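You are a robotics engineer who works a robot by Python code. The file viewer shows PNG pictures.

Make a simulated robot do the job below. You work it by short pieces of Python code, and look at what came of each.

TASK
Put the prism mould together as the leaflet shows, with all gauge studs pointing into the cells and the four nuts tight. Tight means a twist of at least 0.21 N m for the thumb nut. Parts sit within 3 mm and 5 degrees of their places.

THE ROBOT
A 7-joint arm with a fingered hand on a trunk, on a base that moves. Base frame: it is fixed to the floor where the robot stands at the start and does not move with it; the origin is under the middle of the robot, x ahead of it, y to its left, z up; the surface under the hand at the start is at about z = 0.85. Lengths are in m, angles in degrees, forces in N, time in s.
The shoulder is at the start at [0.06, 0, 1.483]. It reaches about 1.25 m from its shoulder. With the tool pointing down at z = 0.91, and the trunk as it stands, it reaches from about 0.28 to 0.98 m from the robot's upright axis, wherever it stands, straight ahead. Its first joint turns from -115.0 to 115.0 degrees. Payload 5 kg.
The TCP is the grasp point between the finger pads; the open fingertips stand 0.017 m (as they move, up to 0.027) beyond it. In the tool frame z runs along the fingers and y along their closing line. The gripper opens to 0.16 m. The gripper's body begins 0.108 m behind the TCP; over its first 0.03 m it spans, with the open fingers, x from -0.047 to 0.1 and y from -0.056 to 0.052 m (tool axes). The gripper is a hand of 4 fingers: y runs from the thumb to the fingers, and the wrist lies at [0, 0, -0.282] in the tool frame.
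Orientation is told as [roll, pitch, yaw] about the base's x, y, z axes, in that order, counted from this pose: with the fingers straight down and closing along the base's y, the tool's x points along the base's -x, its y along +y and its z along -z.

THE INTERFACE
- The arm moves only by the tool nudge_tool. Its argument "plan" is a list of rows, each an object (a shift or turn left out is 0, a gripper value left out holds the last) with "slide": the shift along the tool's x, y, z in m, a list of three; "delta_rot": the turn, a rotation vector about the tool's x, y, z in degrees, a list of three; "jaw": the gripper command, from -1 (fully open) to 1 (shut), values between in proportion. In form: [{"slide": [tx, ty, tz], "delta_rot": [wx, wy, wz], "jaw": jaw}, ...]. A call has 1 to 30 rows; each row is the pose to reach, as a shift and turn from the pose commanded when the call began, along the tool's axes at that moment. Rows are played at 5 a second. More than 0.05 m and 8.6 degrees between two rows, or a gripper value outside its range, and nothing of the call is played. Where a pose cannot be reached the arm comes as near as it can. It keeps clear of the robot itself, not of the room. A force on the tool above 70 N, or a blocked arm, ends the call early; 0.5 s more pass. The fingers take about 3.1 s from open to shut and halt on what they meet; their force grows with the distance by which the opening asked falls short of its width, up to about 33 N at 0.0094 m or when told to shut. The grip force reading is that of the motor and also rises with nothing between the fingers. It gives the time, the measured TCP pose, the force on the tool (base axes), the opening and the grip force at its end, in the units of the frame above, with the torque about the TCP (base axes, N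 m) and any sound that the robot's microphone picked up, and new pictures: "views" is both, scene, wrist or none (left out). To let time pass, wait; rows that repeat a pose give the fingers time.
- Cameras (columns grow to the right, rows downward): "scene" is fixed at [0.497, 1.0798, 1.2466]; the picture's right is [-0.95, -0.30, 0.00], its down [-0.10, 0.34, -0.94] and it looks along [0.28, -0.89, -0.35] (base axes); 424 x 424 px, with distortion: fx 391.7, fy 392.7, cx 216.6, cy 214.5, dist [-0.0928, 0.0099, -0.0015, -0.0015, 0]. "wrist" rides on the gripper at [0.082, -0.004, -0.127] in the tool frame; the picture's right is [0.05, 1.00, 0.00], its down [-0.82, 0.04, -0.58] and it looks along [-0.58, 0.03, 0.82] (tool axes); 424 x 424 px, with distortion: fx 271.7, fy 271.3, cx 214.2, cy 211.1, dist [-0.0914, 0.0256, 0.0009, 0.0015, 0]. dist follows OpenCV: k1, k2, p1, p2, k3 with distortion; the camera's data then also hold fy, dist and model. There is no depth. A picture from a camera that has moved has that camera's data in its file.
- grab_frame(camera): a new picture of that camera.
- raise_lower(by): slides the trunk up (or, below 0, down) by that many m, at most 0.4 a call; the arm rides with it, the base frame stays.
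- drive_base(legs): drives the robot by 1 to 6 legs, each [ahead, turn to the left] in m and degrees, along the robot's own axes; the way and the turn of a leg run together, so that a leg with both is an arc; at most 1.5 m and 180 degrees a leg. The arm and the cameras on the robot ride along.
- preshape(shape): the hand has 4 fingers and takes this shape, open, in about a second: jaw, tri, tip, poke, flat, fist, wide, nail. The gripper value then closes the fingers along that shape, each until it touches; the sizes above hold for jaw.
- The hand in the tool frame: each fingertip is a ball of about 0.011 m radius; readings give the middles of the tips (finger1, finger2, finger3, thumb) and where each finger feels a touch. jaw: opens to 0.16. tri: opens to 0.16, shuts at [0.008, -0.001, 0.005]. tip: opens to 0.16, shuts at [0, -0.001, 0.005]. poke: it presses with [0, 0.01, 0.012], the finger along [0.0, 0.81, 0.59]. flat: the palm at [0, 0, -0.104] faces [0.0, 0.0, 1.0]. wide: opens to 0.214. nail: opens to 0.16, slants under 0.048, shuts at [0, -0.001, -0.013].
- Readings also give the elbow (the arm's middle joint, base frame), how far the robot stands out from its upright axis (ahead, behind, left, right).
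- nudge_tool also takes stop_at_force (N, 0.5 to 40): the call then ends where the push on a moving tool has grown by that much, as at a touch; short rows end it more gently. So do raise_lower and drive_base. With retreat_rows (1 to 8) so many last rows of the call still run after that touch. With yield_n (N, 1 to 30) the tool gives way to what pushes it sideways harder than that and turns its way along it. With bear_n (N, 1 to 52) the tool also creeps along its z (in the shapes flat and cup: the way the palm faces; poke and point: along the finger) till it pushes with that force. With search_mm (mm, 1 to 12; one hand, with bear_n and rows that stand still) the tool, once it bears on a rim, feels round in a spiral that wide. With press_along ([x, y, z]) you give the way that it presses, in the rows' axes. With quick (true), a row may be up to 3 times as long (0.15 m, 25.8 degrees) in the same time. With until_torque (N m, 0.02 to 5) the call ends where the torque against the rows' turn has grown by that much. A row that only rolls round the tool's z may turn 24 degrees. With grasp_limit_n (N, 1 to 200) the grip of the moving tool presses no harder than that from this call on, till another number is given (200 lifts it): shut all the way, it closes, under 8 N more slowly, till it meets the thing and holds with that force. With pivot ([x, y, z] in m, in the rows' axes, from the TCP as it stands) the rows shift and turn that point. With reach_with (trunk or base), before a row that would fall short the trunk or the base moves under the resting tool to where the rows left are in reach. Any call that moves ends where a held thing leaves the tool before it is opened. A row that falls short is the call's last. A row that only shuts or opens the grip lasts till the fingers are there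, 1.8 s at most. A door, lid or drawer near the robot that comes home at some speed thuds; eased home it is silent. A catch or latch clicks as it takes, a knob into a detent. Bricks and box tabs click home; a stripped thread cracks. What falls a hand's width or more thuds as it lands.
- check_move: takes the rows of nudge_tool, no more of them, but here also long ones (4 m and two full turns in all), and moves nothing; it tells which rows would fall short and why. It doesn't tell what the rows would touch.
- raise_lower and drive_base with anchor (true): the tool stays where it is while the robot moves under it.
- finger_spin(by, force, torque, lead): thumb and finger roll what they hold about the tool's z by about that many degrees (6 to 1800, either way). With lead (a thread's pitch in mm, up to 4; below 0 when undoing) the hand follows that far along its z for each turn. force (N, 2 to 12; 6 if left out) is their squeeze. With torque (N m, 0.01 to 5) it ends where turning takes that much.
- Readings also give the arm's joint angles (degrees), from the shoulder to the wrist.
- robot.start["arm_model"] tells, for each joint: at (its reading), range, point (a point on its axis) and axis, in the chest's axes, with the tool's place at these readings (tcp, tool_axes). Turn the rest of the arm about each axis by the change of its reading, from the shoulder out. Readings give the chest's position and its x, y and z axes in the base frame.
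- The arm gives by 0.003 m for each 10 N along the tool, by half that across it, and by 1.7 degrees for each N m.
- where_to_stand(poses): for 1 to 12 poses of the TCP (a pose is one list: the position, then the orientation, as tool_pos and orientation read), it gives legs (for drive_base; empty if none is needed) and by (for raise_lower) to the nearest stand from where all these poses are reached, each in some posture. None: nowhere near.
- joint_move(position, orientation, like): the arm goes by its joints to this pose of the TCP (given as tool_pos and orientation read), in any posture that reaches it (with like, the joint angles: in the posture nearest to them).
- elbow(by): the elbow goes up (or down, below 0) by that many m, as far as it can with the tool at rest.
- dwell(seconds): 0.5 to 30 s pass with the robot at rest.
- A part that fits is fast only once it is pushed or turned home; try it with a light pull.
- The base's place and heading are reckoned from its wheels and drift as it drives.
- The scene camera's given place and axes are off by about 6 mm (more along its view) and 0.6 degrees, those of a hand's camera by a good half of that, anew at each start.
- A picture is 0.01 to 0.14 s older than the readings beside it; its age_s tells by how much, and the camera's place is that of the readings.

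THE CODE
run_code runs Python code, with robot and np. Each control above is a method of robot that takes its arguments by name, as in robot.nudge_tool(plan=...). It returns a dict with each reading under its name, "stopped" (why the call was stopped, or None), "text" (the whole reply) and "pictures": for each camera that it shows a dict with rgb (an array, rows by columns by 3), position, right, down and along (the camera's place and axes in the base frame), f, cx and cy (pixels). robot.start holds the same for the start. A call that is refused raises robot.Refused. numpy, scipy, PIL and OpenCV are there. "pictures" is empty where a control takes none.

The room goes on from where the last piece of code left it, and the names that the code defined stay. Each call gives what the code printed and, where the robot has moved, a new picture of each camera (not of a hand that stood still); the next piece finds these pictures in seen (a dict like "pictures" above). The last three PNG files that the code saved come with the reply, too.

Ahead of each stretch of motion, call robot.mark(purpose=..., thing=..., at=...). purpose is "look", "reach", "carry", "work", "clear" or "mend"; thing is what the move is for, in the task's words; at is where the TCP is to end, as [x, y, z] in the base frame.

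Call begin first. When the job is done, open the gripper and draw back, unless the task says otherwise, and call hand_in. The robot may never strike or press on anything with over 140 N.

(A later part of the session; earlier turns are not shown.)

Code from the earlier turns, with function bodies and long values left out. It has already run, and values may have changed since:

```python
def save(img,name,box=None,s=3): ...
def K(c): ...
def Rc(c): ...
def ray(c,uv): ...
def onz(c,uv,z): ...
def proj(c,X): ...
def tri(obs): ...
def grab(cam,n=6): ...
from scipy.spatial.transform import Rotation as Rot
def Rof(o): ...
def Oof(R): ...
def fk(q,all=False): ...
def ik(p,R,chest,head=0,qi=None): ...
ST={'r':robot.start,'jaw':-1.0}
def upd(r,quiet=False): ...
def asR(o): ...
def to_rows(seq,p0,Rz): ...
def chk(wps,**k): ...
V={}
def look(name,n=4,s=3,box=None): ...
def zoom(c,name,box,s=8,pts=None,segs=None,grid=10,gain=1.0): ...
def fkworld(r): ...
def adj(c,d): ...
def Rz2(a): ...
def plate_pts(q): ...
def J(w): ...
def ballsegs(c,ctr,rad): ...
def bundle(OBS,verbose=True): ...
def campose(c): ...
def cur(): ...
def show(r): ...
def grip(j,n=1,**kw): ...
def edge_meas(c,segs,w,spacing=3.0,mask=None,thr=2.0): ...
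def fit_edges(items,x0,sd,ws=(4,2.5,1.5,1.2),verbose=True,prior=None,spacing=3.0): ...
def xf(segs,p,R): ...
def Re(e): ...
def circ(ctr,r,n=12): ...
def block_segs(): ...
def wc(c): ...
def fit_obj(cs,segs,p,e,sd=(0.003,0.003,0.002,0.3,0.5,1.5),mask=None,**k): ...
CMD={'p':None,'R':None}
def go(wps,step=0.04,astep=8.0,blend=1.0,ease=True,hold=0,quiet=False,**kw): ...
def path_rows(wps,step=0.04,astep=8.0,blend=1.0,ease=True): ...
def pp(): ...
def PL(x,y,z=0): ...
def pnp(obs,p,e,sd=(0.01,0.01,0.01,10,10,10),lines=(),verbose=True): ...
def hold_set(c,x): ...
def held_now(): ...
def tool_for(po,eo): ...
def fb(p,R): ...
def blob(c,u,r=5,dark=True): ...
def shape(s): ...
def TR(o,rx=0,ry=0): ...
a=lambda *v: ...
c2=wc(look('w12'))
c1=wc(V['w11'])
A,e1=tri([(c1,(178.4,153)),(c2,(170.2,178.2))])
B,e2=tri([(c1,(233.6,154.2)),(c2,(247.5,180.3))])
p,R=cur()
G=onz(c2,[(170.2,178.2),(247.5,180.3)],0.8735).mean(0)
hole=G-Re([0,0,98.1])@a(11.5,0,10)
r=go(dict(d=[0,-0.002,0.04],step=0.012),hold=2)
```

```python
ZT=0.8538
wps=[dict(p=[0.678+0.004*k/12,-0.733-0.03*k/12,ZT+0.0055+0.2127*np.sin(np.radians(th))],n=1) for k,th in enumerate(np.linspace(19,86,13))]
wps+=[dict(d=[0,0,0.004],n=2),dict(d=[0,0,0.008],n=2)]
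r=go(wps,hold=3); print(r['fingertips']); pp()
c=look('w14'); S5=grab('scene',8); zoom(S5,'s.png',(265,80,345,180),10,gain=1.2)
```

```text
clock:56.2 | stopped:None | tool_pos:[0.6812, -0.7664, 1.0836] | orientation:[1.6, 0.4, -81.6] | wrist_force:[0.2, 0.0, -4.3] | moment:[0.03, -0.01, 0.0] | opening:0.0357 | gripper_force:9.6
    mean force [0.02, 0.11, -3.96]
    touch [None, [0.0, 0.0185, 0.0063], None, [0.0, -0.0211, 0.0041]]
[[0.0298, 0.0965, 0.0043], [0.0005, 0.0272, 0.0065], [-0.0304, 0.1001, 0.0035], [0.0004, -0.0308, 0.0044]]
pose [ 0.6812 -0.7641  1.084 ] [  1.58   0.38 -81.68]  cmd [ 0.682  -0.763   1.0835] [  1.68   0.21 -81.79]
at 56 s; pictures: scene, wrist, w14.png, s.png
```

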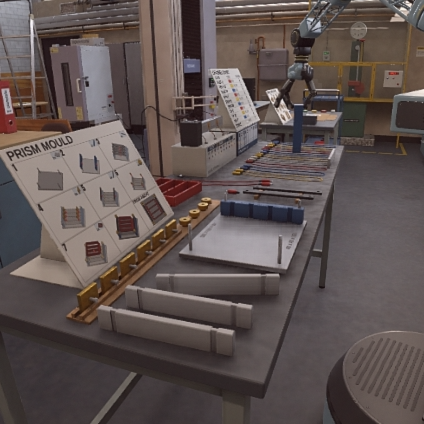

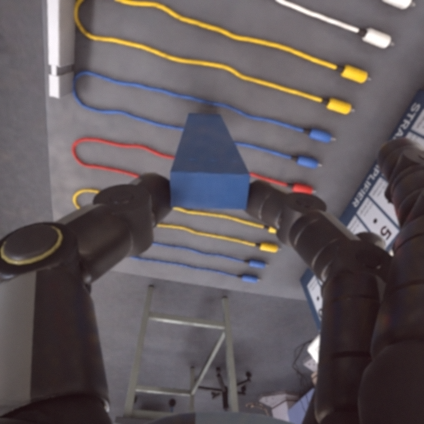

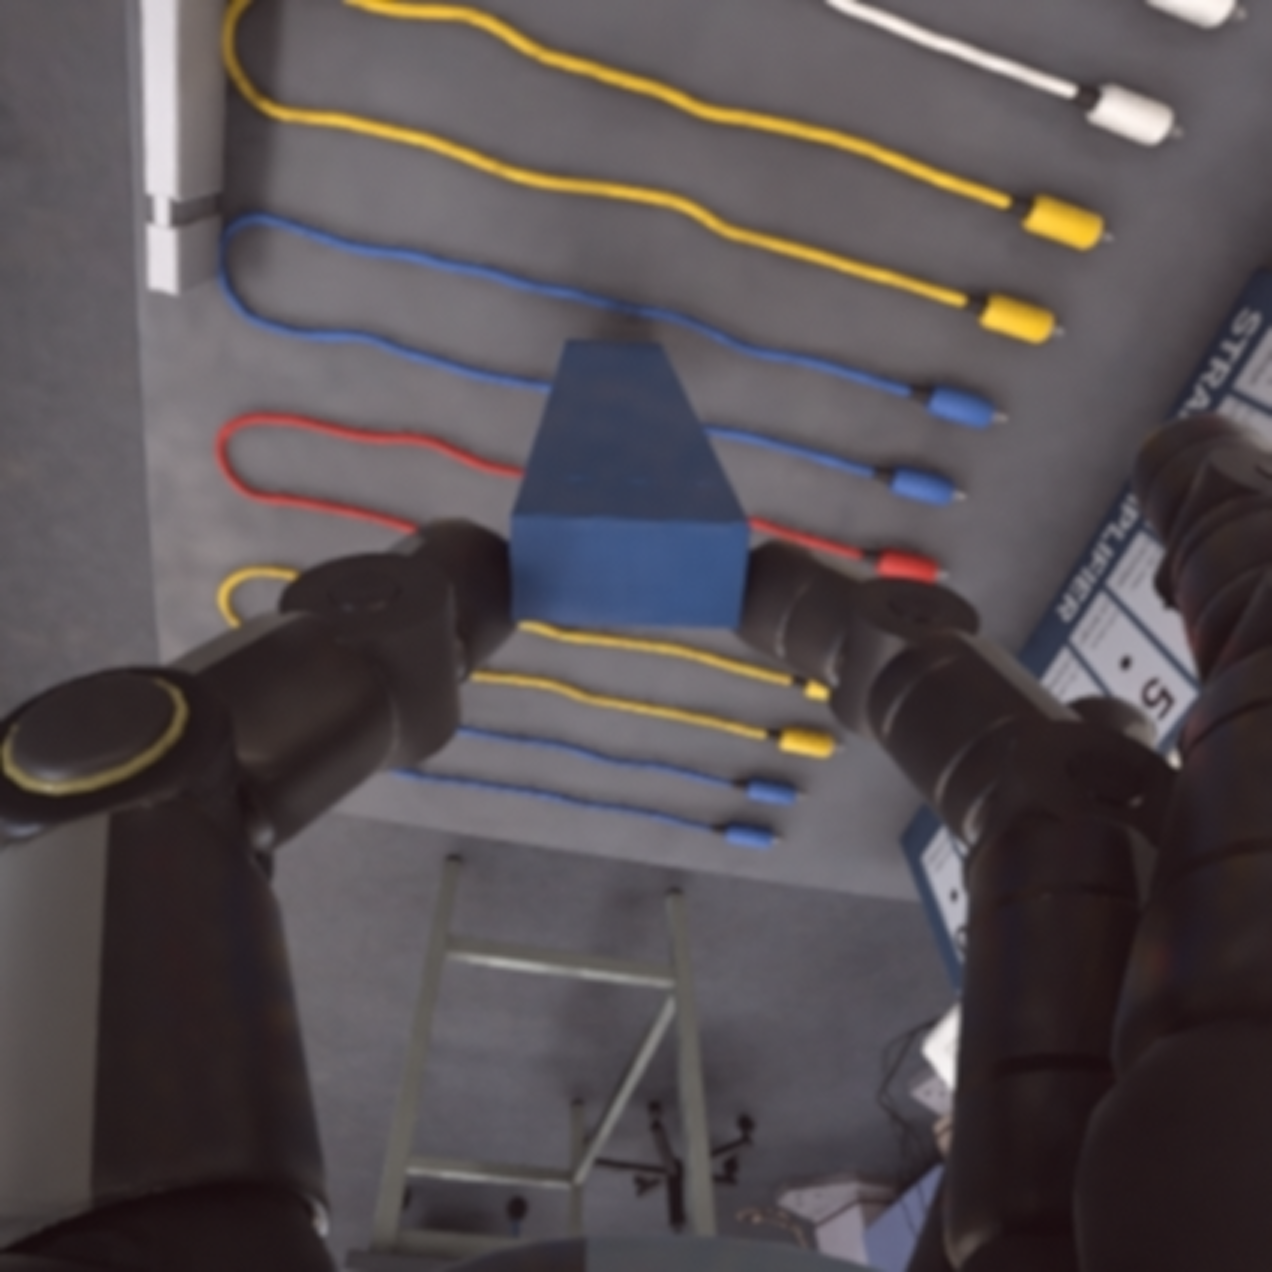

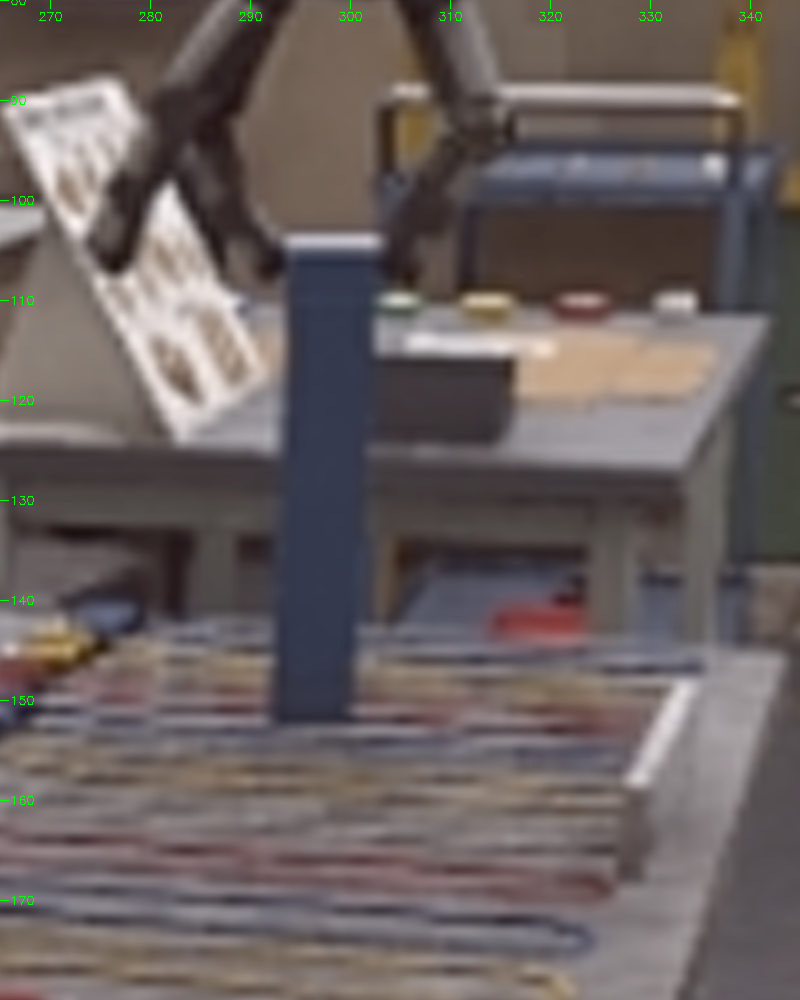

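```python
c=wc(V['w14']); zoom(c,'a.png',(155,100,265,220),10,gain=1.4)
def RtoE(R): return Rot.from_matrix(R).as_euler('xyz',degrees=True)
# upright model: z up along the block, x = thin way, y = 40 mm way, origin at the pinched hole
ob=[(c,(10,-20,11.5),(170,171.5)),(c,(10,20,11.5),(249.3,173.3)),(c,(-10,-20,11.5),(171,207.5)),(c,(-10,20,11.5),(246.7,209)),(c,(10,-20,-212.5),(188.3,113.3)),(c,(10,20,-212.5),(220,114.5))]
ob=[(c_,(-X[0],X[1],X[2]),u) for c_,X,u in ob]
p,R=cur(); xu=pnp(ob,p+R@np.array([0,-0.001,0.006]),[0,0,-81.7],sd=(0.002,0.002,0.002,5,10,3))
print(R.T@(xu[:3]-p))
```

```text
pnp [  0.6774  -0.7562   1.079   -0.4128  -7.1689 -81.118 ] 
  sd [0.0001 0.0003 0.0006 0.0989 0.1036 0.2901] 
  res [0.0, 0.1, 0.4, 0.1, 0.2, 0.1, -0.7, -0.3, -0.2, 0.1, 0.2, -0.1]
[ 0.0083 -0.0028  0.005 ]
at 56 s; pictures: a.png
```

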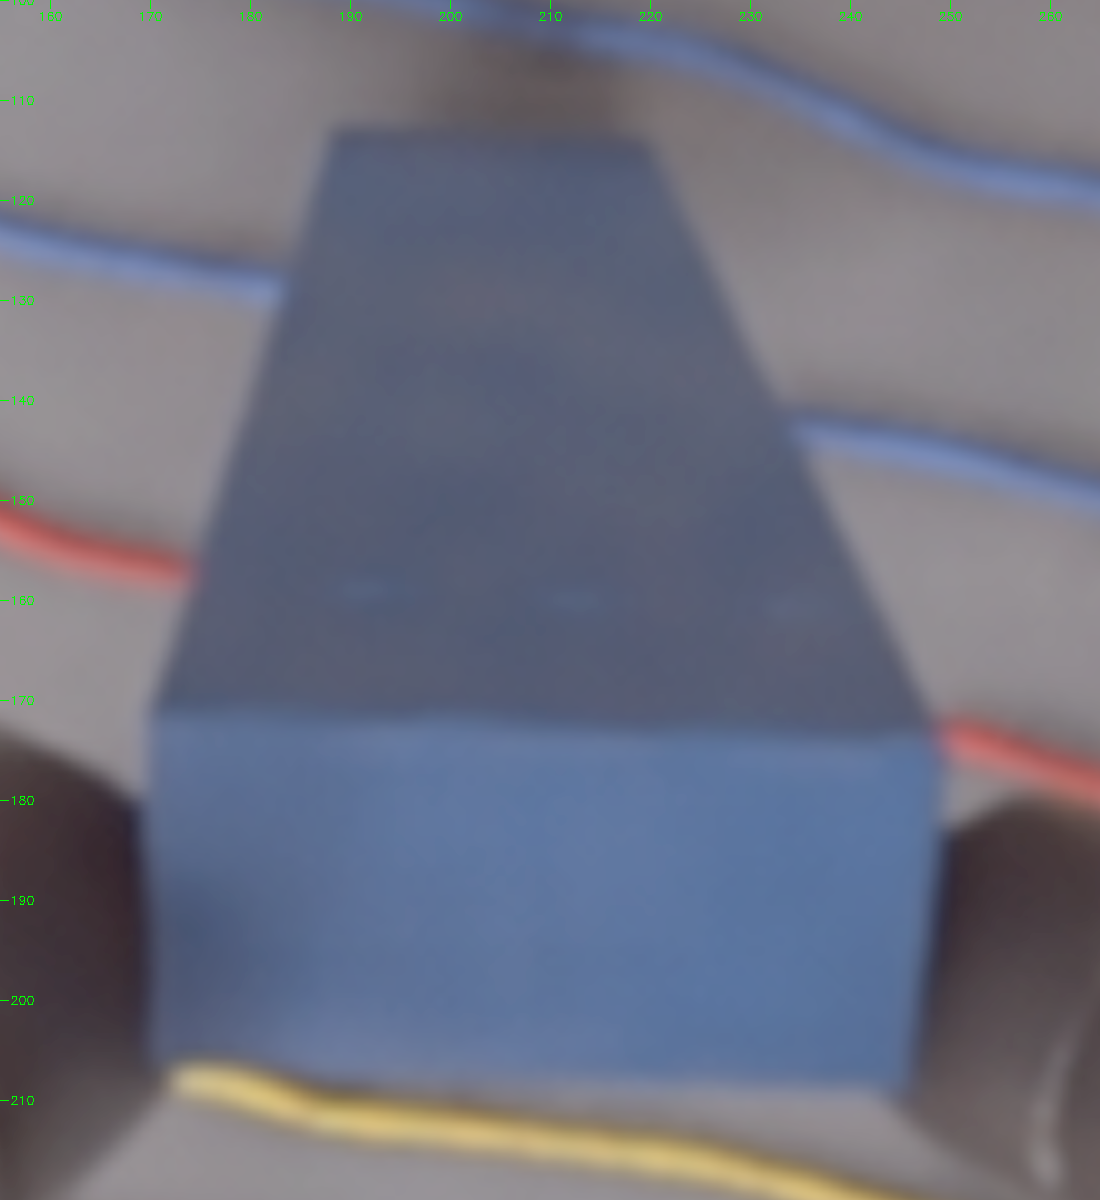

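```python
r=go([dict(d=[0,0,-0.009],step=0.005),dict(d=[0,0,-0.008],step=0.0015)],stop_at_force=2.0); pp()
c=look('w15'); zoom(wc(c),'a.png',(155,100,265,220),10,gain=1.4)
```

```text
clock:58.2 | stopped:stopped in row 7: the force on the tool changed by as much as was asked; the commanded pose now lies on the row's line, as far along as the tool got | tool_pos:[0.6817, -0.764, 1.07] | orientation:[1.6, 0.4, -81.6] | wrist_force:[-0.1, 0.2, -4.0] | moment:[0.03, 0.01, 0.0] | opening:0.0357 | gripper_force:10.2
    touch [None, [0.001, 0.0189, 0.0064], None, [-0.0007, -0.0205, 0.0037]]
    stopped in row 7 the force on the tool changed by as much as was asked; the commanded pose now lies on the row's line, as far along as the tool got
pose [ 0.6812 -0.763   1.0709] [  1.43   0.31 -81.67]  cmd [ 0.6812 -0.763   1.0709] [  1.43   0.31 -81.67]
at 58 s; pictures: scene, wrist, w15.png, a.png
```

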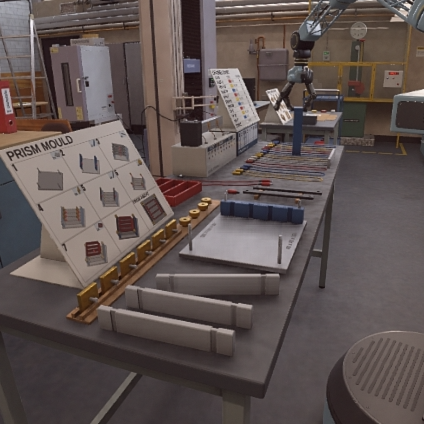

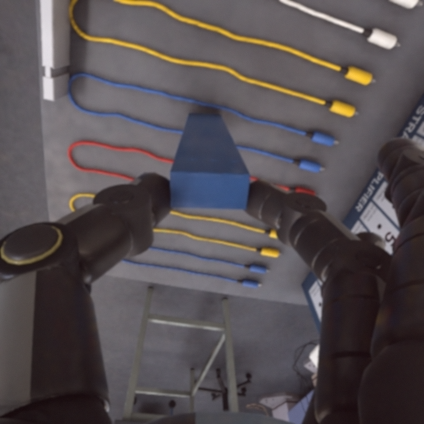

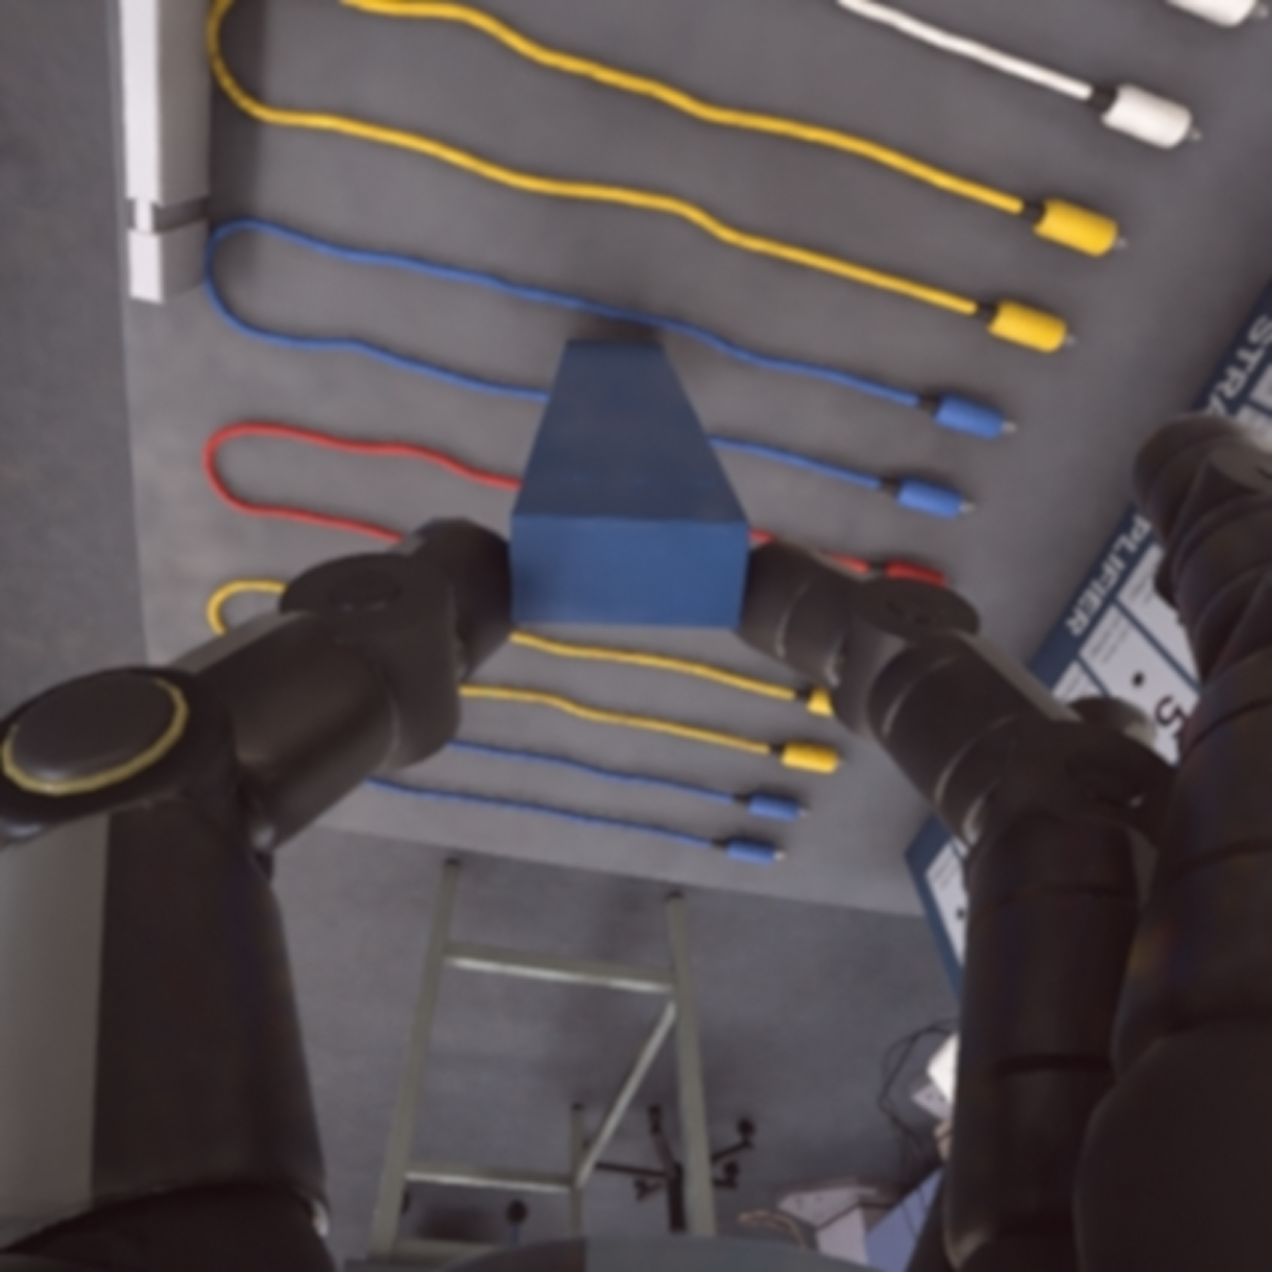

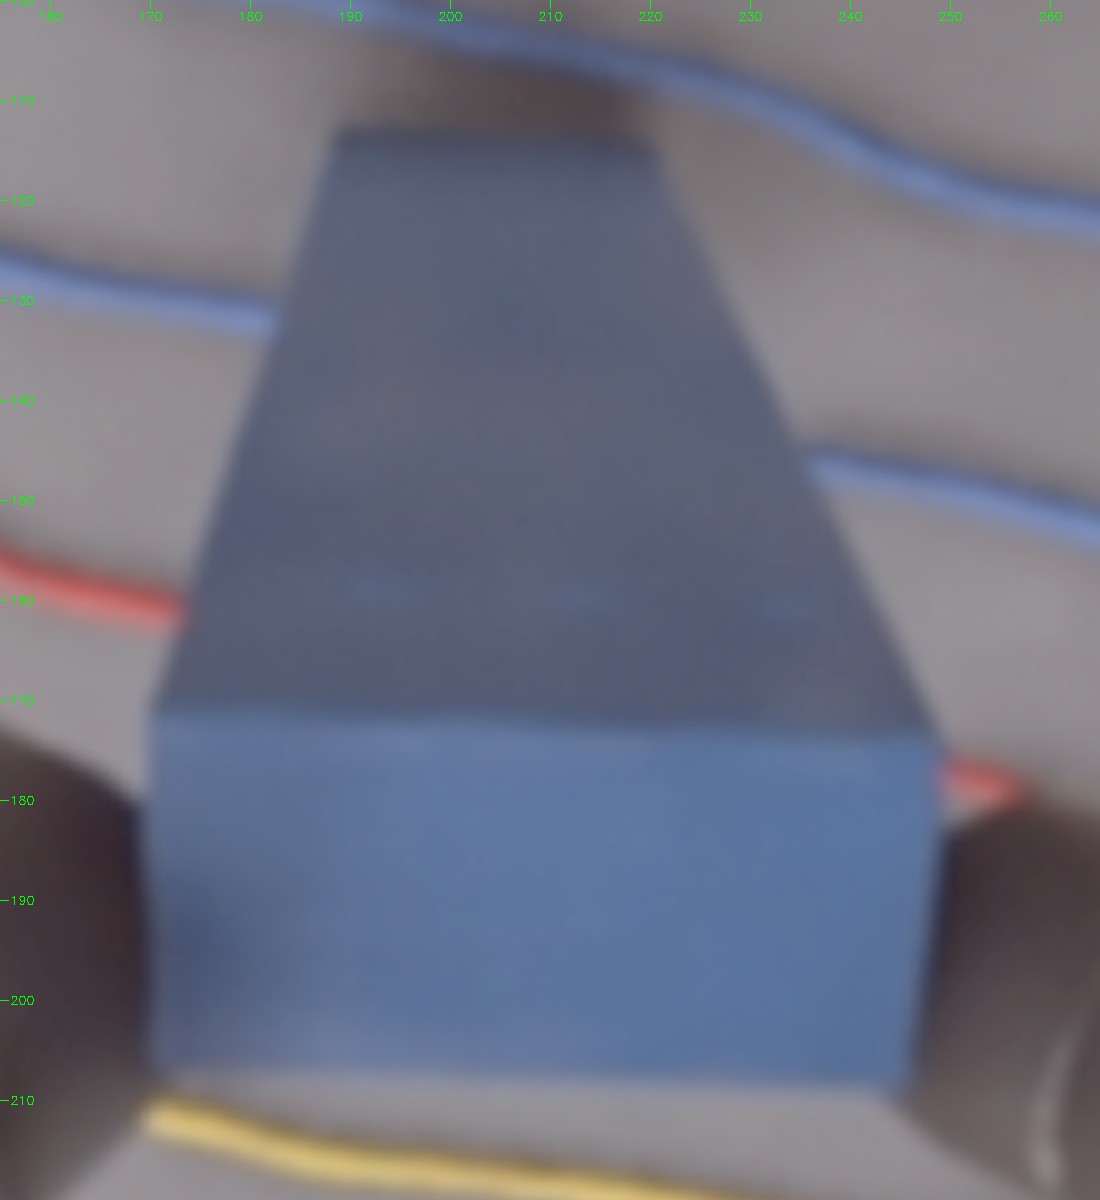

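```python
hold_set(V['w14'],xu); po,eo=held_now(); Rb=Re(eo); E=po+Rb@a(-10,0,-212.5); print(E,eo)
Rd=Rot.from_matrix(Re([0,0,eo[2]])@Rb.T).as_rotvec()
wps=[]
for s in np.linspace(0.2,1,5):
    Rs=Rot.from_rotvec(Rd*s).as_matrix(); wps.append(dict(p=E+Rs@(CMD['p']-E)+[0,0,-0.001],o=Rs@CMD['R'],n=1))
r=go(wps,hold=3); pp(); print(held_now())
c=look('w16'); zoom(wc(c),'a.png',(155,100,265,220),10,gain=1.4)
```

```text
[ 0.6779 -0.7721  0.8538] [ -0.5565  -7.2368 -81.0849]
clock:60.0 | stopped:None | tool_pos:[0.6846, -0.7922, 1.0691] | orientation:[2.0, 7.3, -81.6] | wrist_force:[0.0, 0.8, -0.9] | moment:[-0.01, -0.01, -0.03] | opening:0.0357 | gripper_force:9.6
    mean force [0.19, 0.09, -0.72]
    touch [None, [0.0006, 0.0185, 0.0058], None, [0.0003, -0.0206, 0.004]]
pose [ 0.6845 -0.7911  1.0692] [  1.95   7.35 -81.57]  cmd [ 0.6833 -0.7904  1.0693] [  1.92   7.55 -81.6 ]
(array([ 0.6806, -0.7828,  1.0652]), array([  0.0248,  -0.202 , -81.0608]))
at 60 s; pictures: scene, wrist, w16.png, a.png
```

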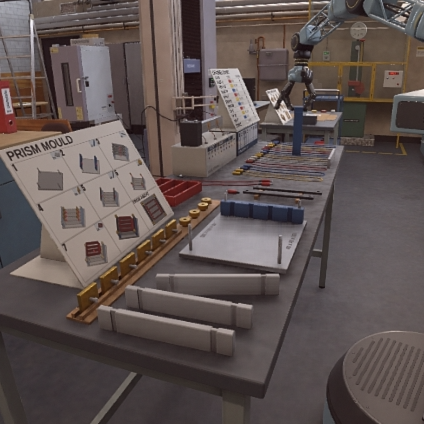

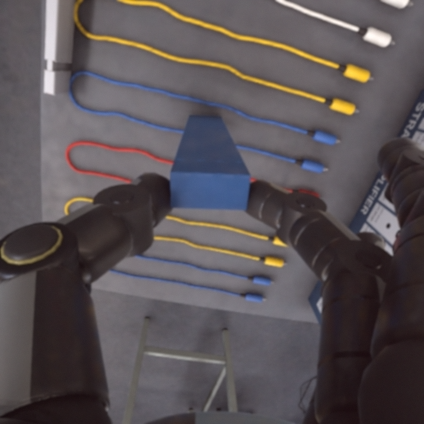

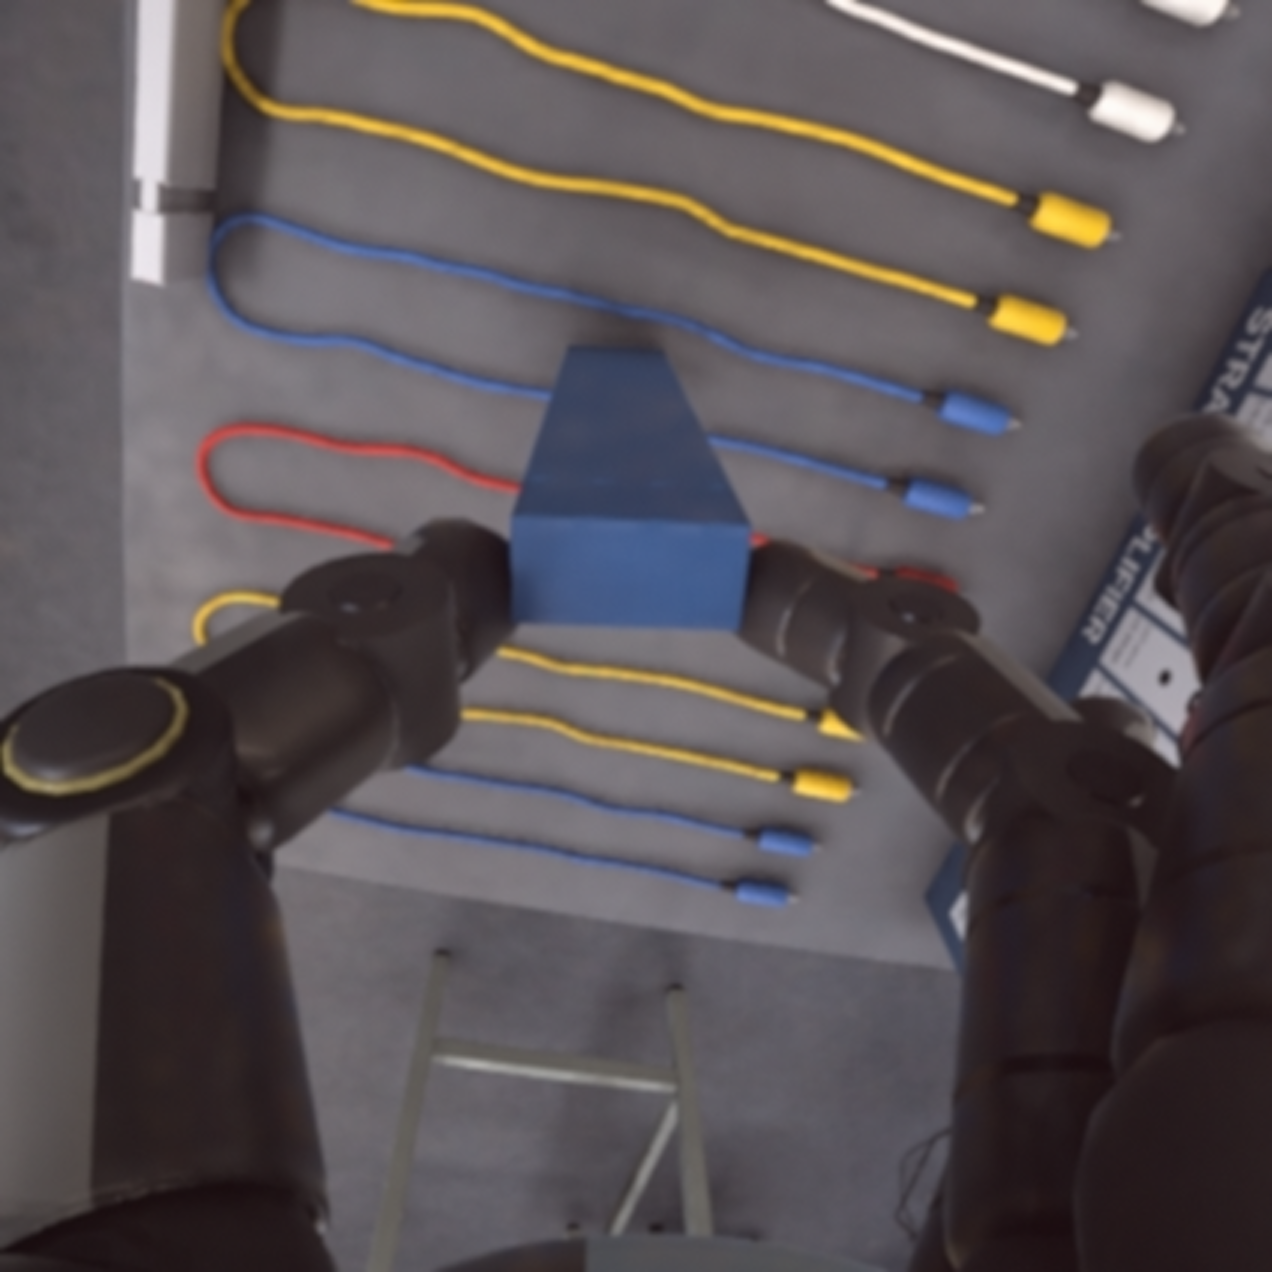

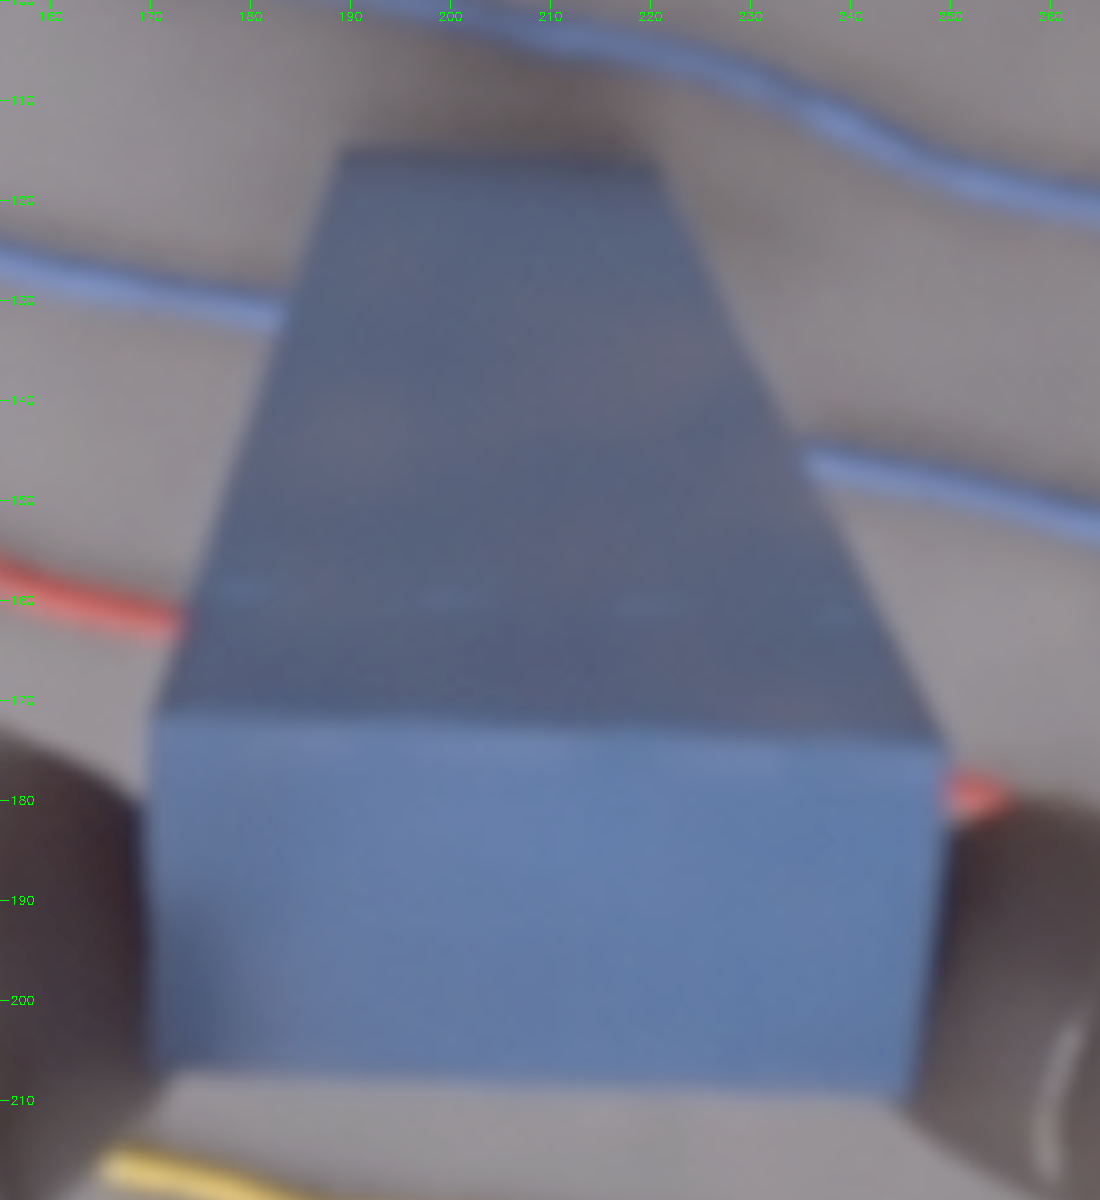

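```python
r=grip(J(0.075))
c=wc(look('w17'))
ob2=lambda c,us:[(c,X,u) for X,u in zip([(-10,-20,11.5),(-10,20,11.5),(10,-20,11.5),(10,20,11.5),(-10,-20,-212.5),(-10,20,-212.5)],us)]
zoom(c,'a.png',(155,100,265,220),10,gain=1.4)
```

```text
clock:61.7 | stopped:None | tool_pos:[0.6839, -0.7911, 1.0695] | orientation:[2.0, 7.2, -81.6] | wrist_force:[0.4, -0.3, 0.5] | moment:[0.02, -0.04, -0.01] | opening:0.0742 | gripper_force:0.0
    mean force [0.12, -0.11, 0.11]
at 62 s; pictures: scene, wrist, w17.png, a.png
```

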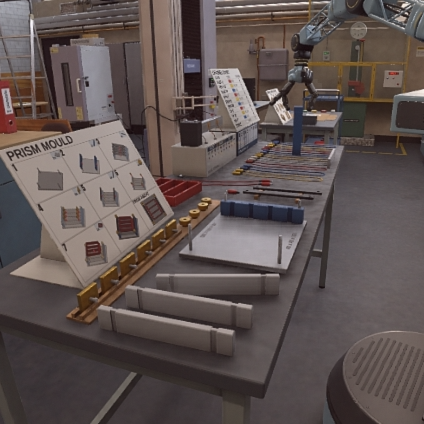

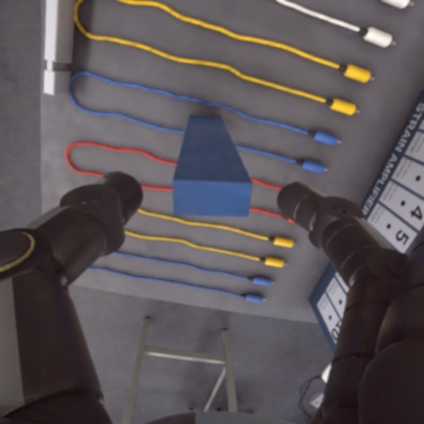

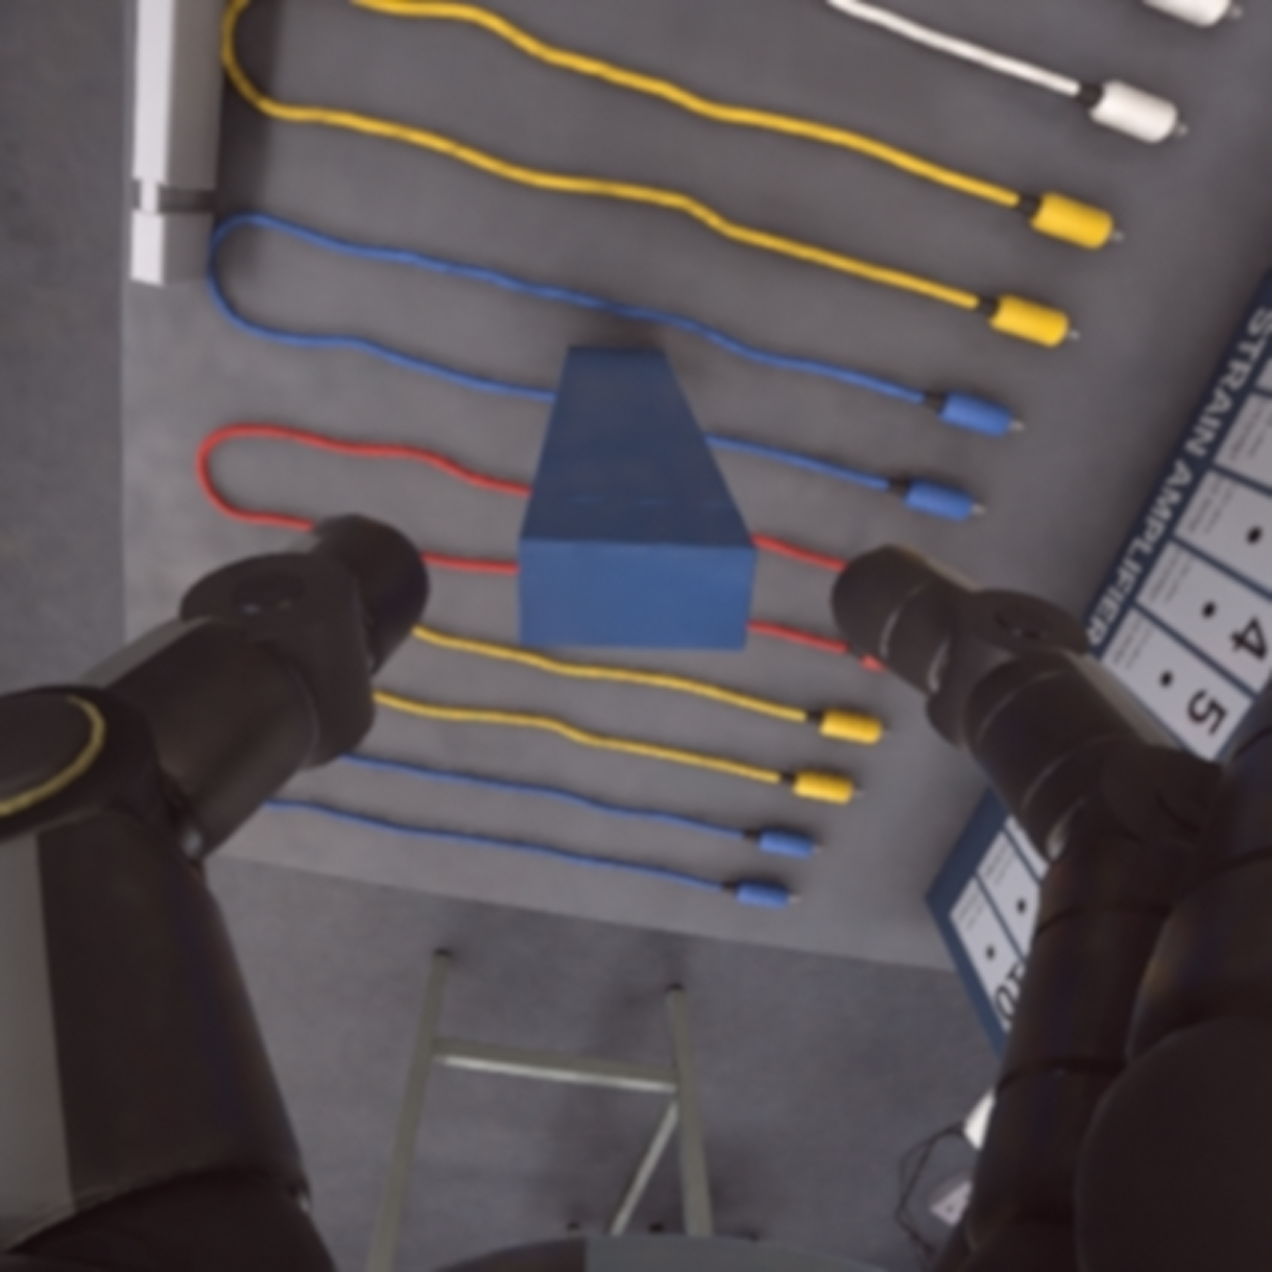

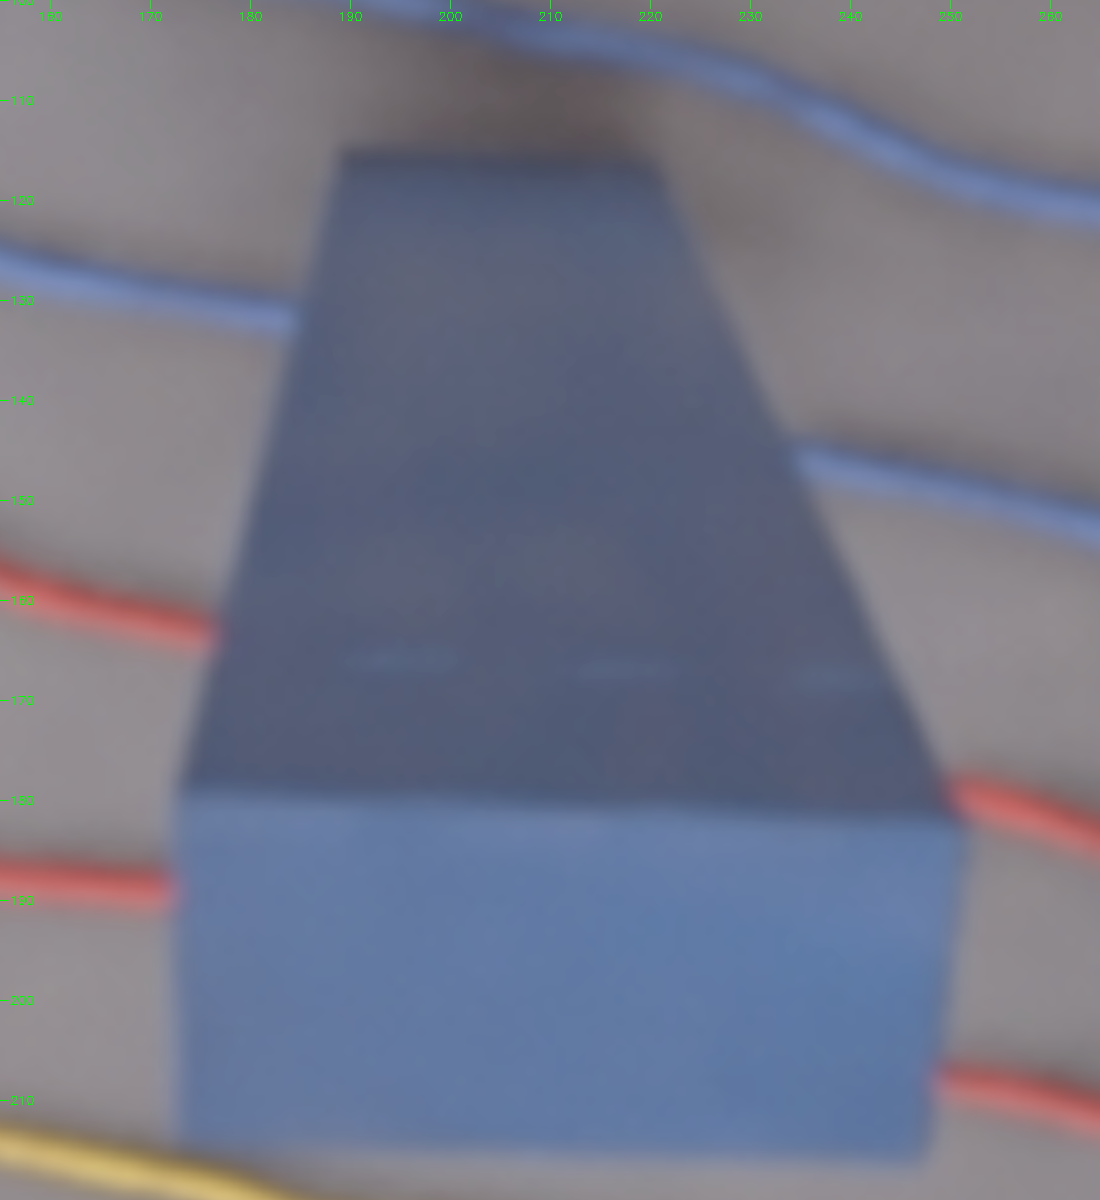

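```python
xu=pnp(ob2(c,[(172.5,179),(252,182),(172.7,214.3),(248,216.3),(189,115),(220.8,116.2)]),[0.681,-0.786,1.066],[0,0,-81],sd=(0.004,0.004,0.002,3,3,3))
Rt=TR([0,0,xu[5]-90],-1.5)
pt=np.array([xu[0],xu[1],xu[2]-0.0045])-Rt@np.array([0,-0.0015,0.005]); print(pt)
t=fb(pt,Rt)
r=go([dict(p=t['p']+[0,0,0.003],o=TR([0,0,xu[5]-25],-1.5),astep=6),dict(p=t['p']+[0,0,0.003],o=TR([0,0,xu[5]-75],-1.5)),dict(p=t['p'],o=t['o'],jaw=J(0.06),astep=6)],hold=1); pp(); print(r['fingertips'],r['joint angles'])
c=wc(look('w18'))
```

```text
pnp [  0.6818  -0.7862   1.0671  -0.0513   0.0399 -81.9369] 
  sd [0.0001 0.0003 0.0006 0.0992 0.1053 0.2875] 
  res [-0.0, 0.0, 0.1, -0.2, 0.2, 0.1, -0.3, 0.1, -0.1, -0.2, 0.2, 0.2]
[ 0.682  -0.7876  1.0676]
clock:65.5 | stopped:None | tool_pos:[0.681, -0.7871, 1.0675] | orientation:[1.4, 0.8, -172.1] | wrist_force:[-0.4, -0.5, -0.3] | moment:[0.01, -0.01, -0.04] | opening:0.0555 | gripper_force:0.1
pose [ 0.6817 -0.7858  1.0667] [   1.44    0.64 -172.16]  cmd [ 0.6813 -0.7866  1.0676] [   1.46    0.4  -171.96]
[[0.0303, 0.1219, -0.013], [0.0003, 0.0354, 0.0062], [-0.0308, 0.121, -0.0119], [0.001, -0.0425, 0.0039]] [30.0, 58.3, -14.0, 60.0, 13.6, 61.4, 18.0]
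at 66 s; pictures: scene, wrist, w18.png
```

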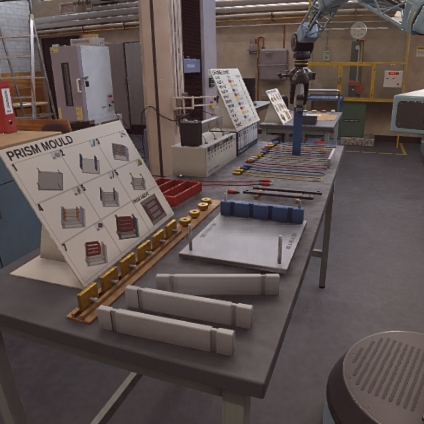

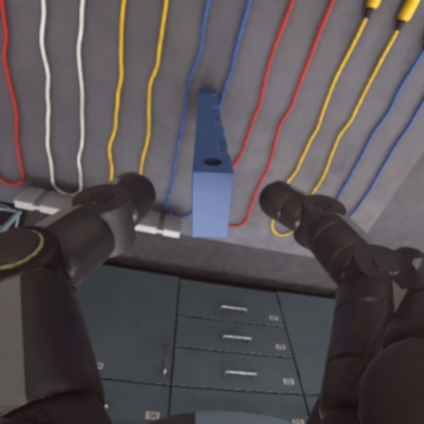

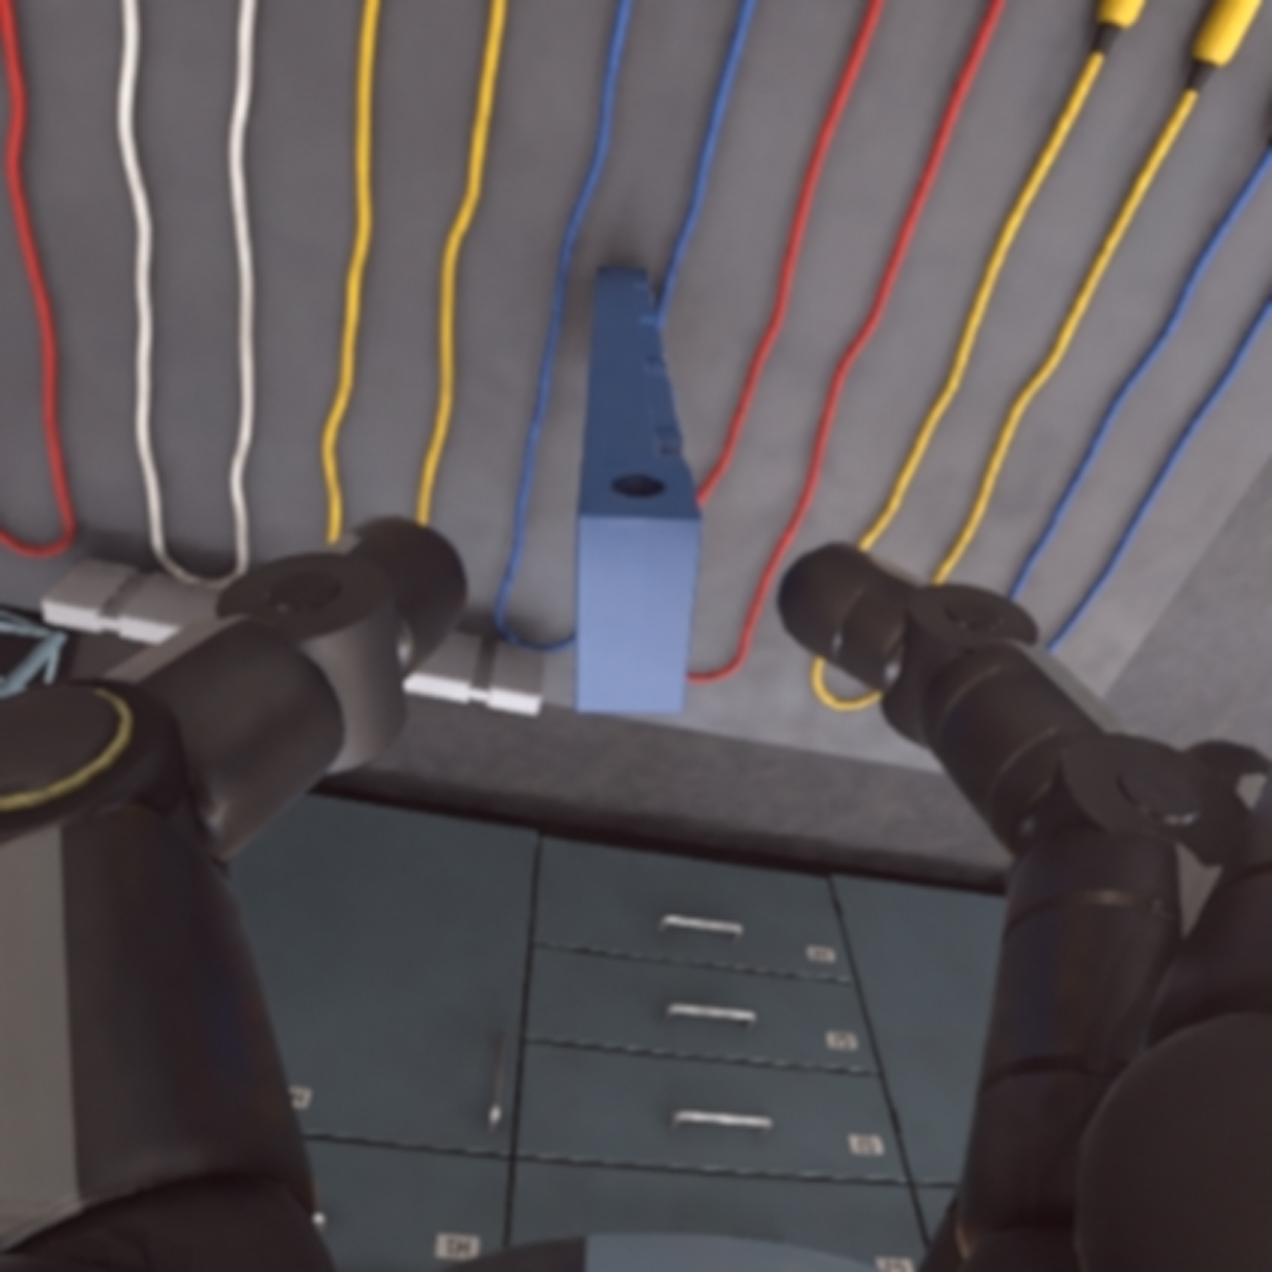

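```python
r=go(dict(d=[0,-0.0007,0],jaw=J(0.03),n=2))
r=grip(1.0,2,grasp_limit_n=12); print(r['fingertips'])
r=go([dict(d=[0,0,0.008],step=0.003)],hold=1); print(r['fingertips']); 
c=wc(look('w19')); zoom(c,'a.png',(170,80,260,245),7,gain=1.4)
```

```text
clock:68.2 | stopped:None | tool_pos:[0.6815, -0.788, 1.0677] | orientation:[1.4, 0.8, -172.1] | wrist_force:[0.0, 0.8, -1.0] | moment:[0.01, 0.0, 0.02] | opening:0.0299 | gripper_force:0.0
clock:69.9 | stopped:None | tool_pos:[0.6813, -0.7873, 1.0668] | orientation:[1.4, 0.8, -172.1] | wrist_force:[-0.6, 0.3, -0.5] | moment:[0.0, 0.0, -0.01] | opening:0.0169 | gripper_force:12.3
    mean force [-0.03, 0.08, 0.19]
    touch [None, [-0.0003, 0.0099, 0.0057], None, [0.0, -0.0098, 0.0033]]
[[0.0301, 0.1078, -0.0022], [0.0003, 0.0177, 0.0056], [-0.0302, 0.1068, -0.0011], [-0.0002, -0.0199, 0.004]]
clock:71.2 | stopped:None | tool_pos:[0.6809, -0.788, 1.0746] | orientation:[1.4, 0.8, -172.1] | wrist_force:[0.7, 0.8, -4.1] | moment:[0.0, 0.01, 0.01] | opening:0.0168 | gripper_force:11.6
    touch [None, [0.0001, 0.01, 0.0059], None, [-0.0002, -0.01, 0.0032]]
[[0.03, 0.0937, 0.0047], [0.0003, 0.0177, 0.0056], [-0.0295, 0.0953, 0.0042], [-0.0002, -0.0199, 0.004]]
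at 71 s; pictures: scene, wrist, w19.png, a.png
```

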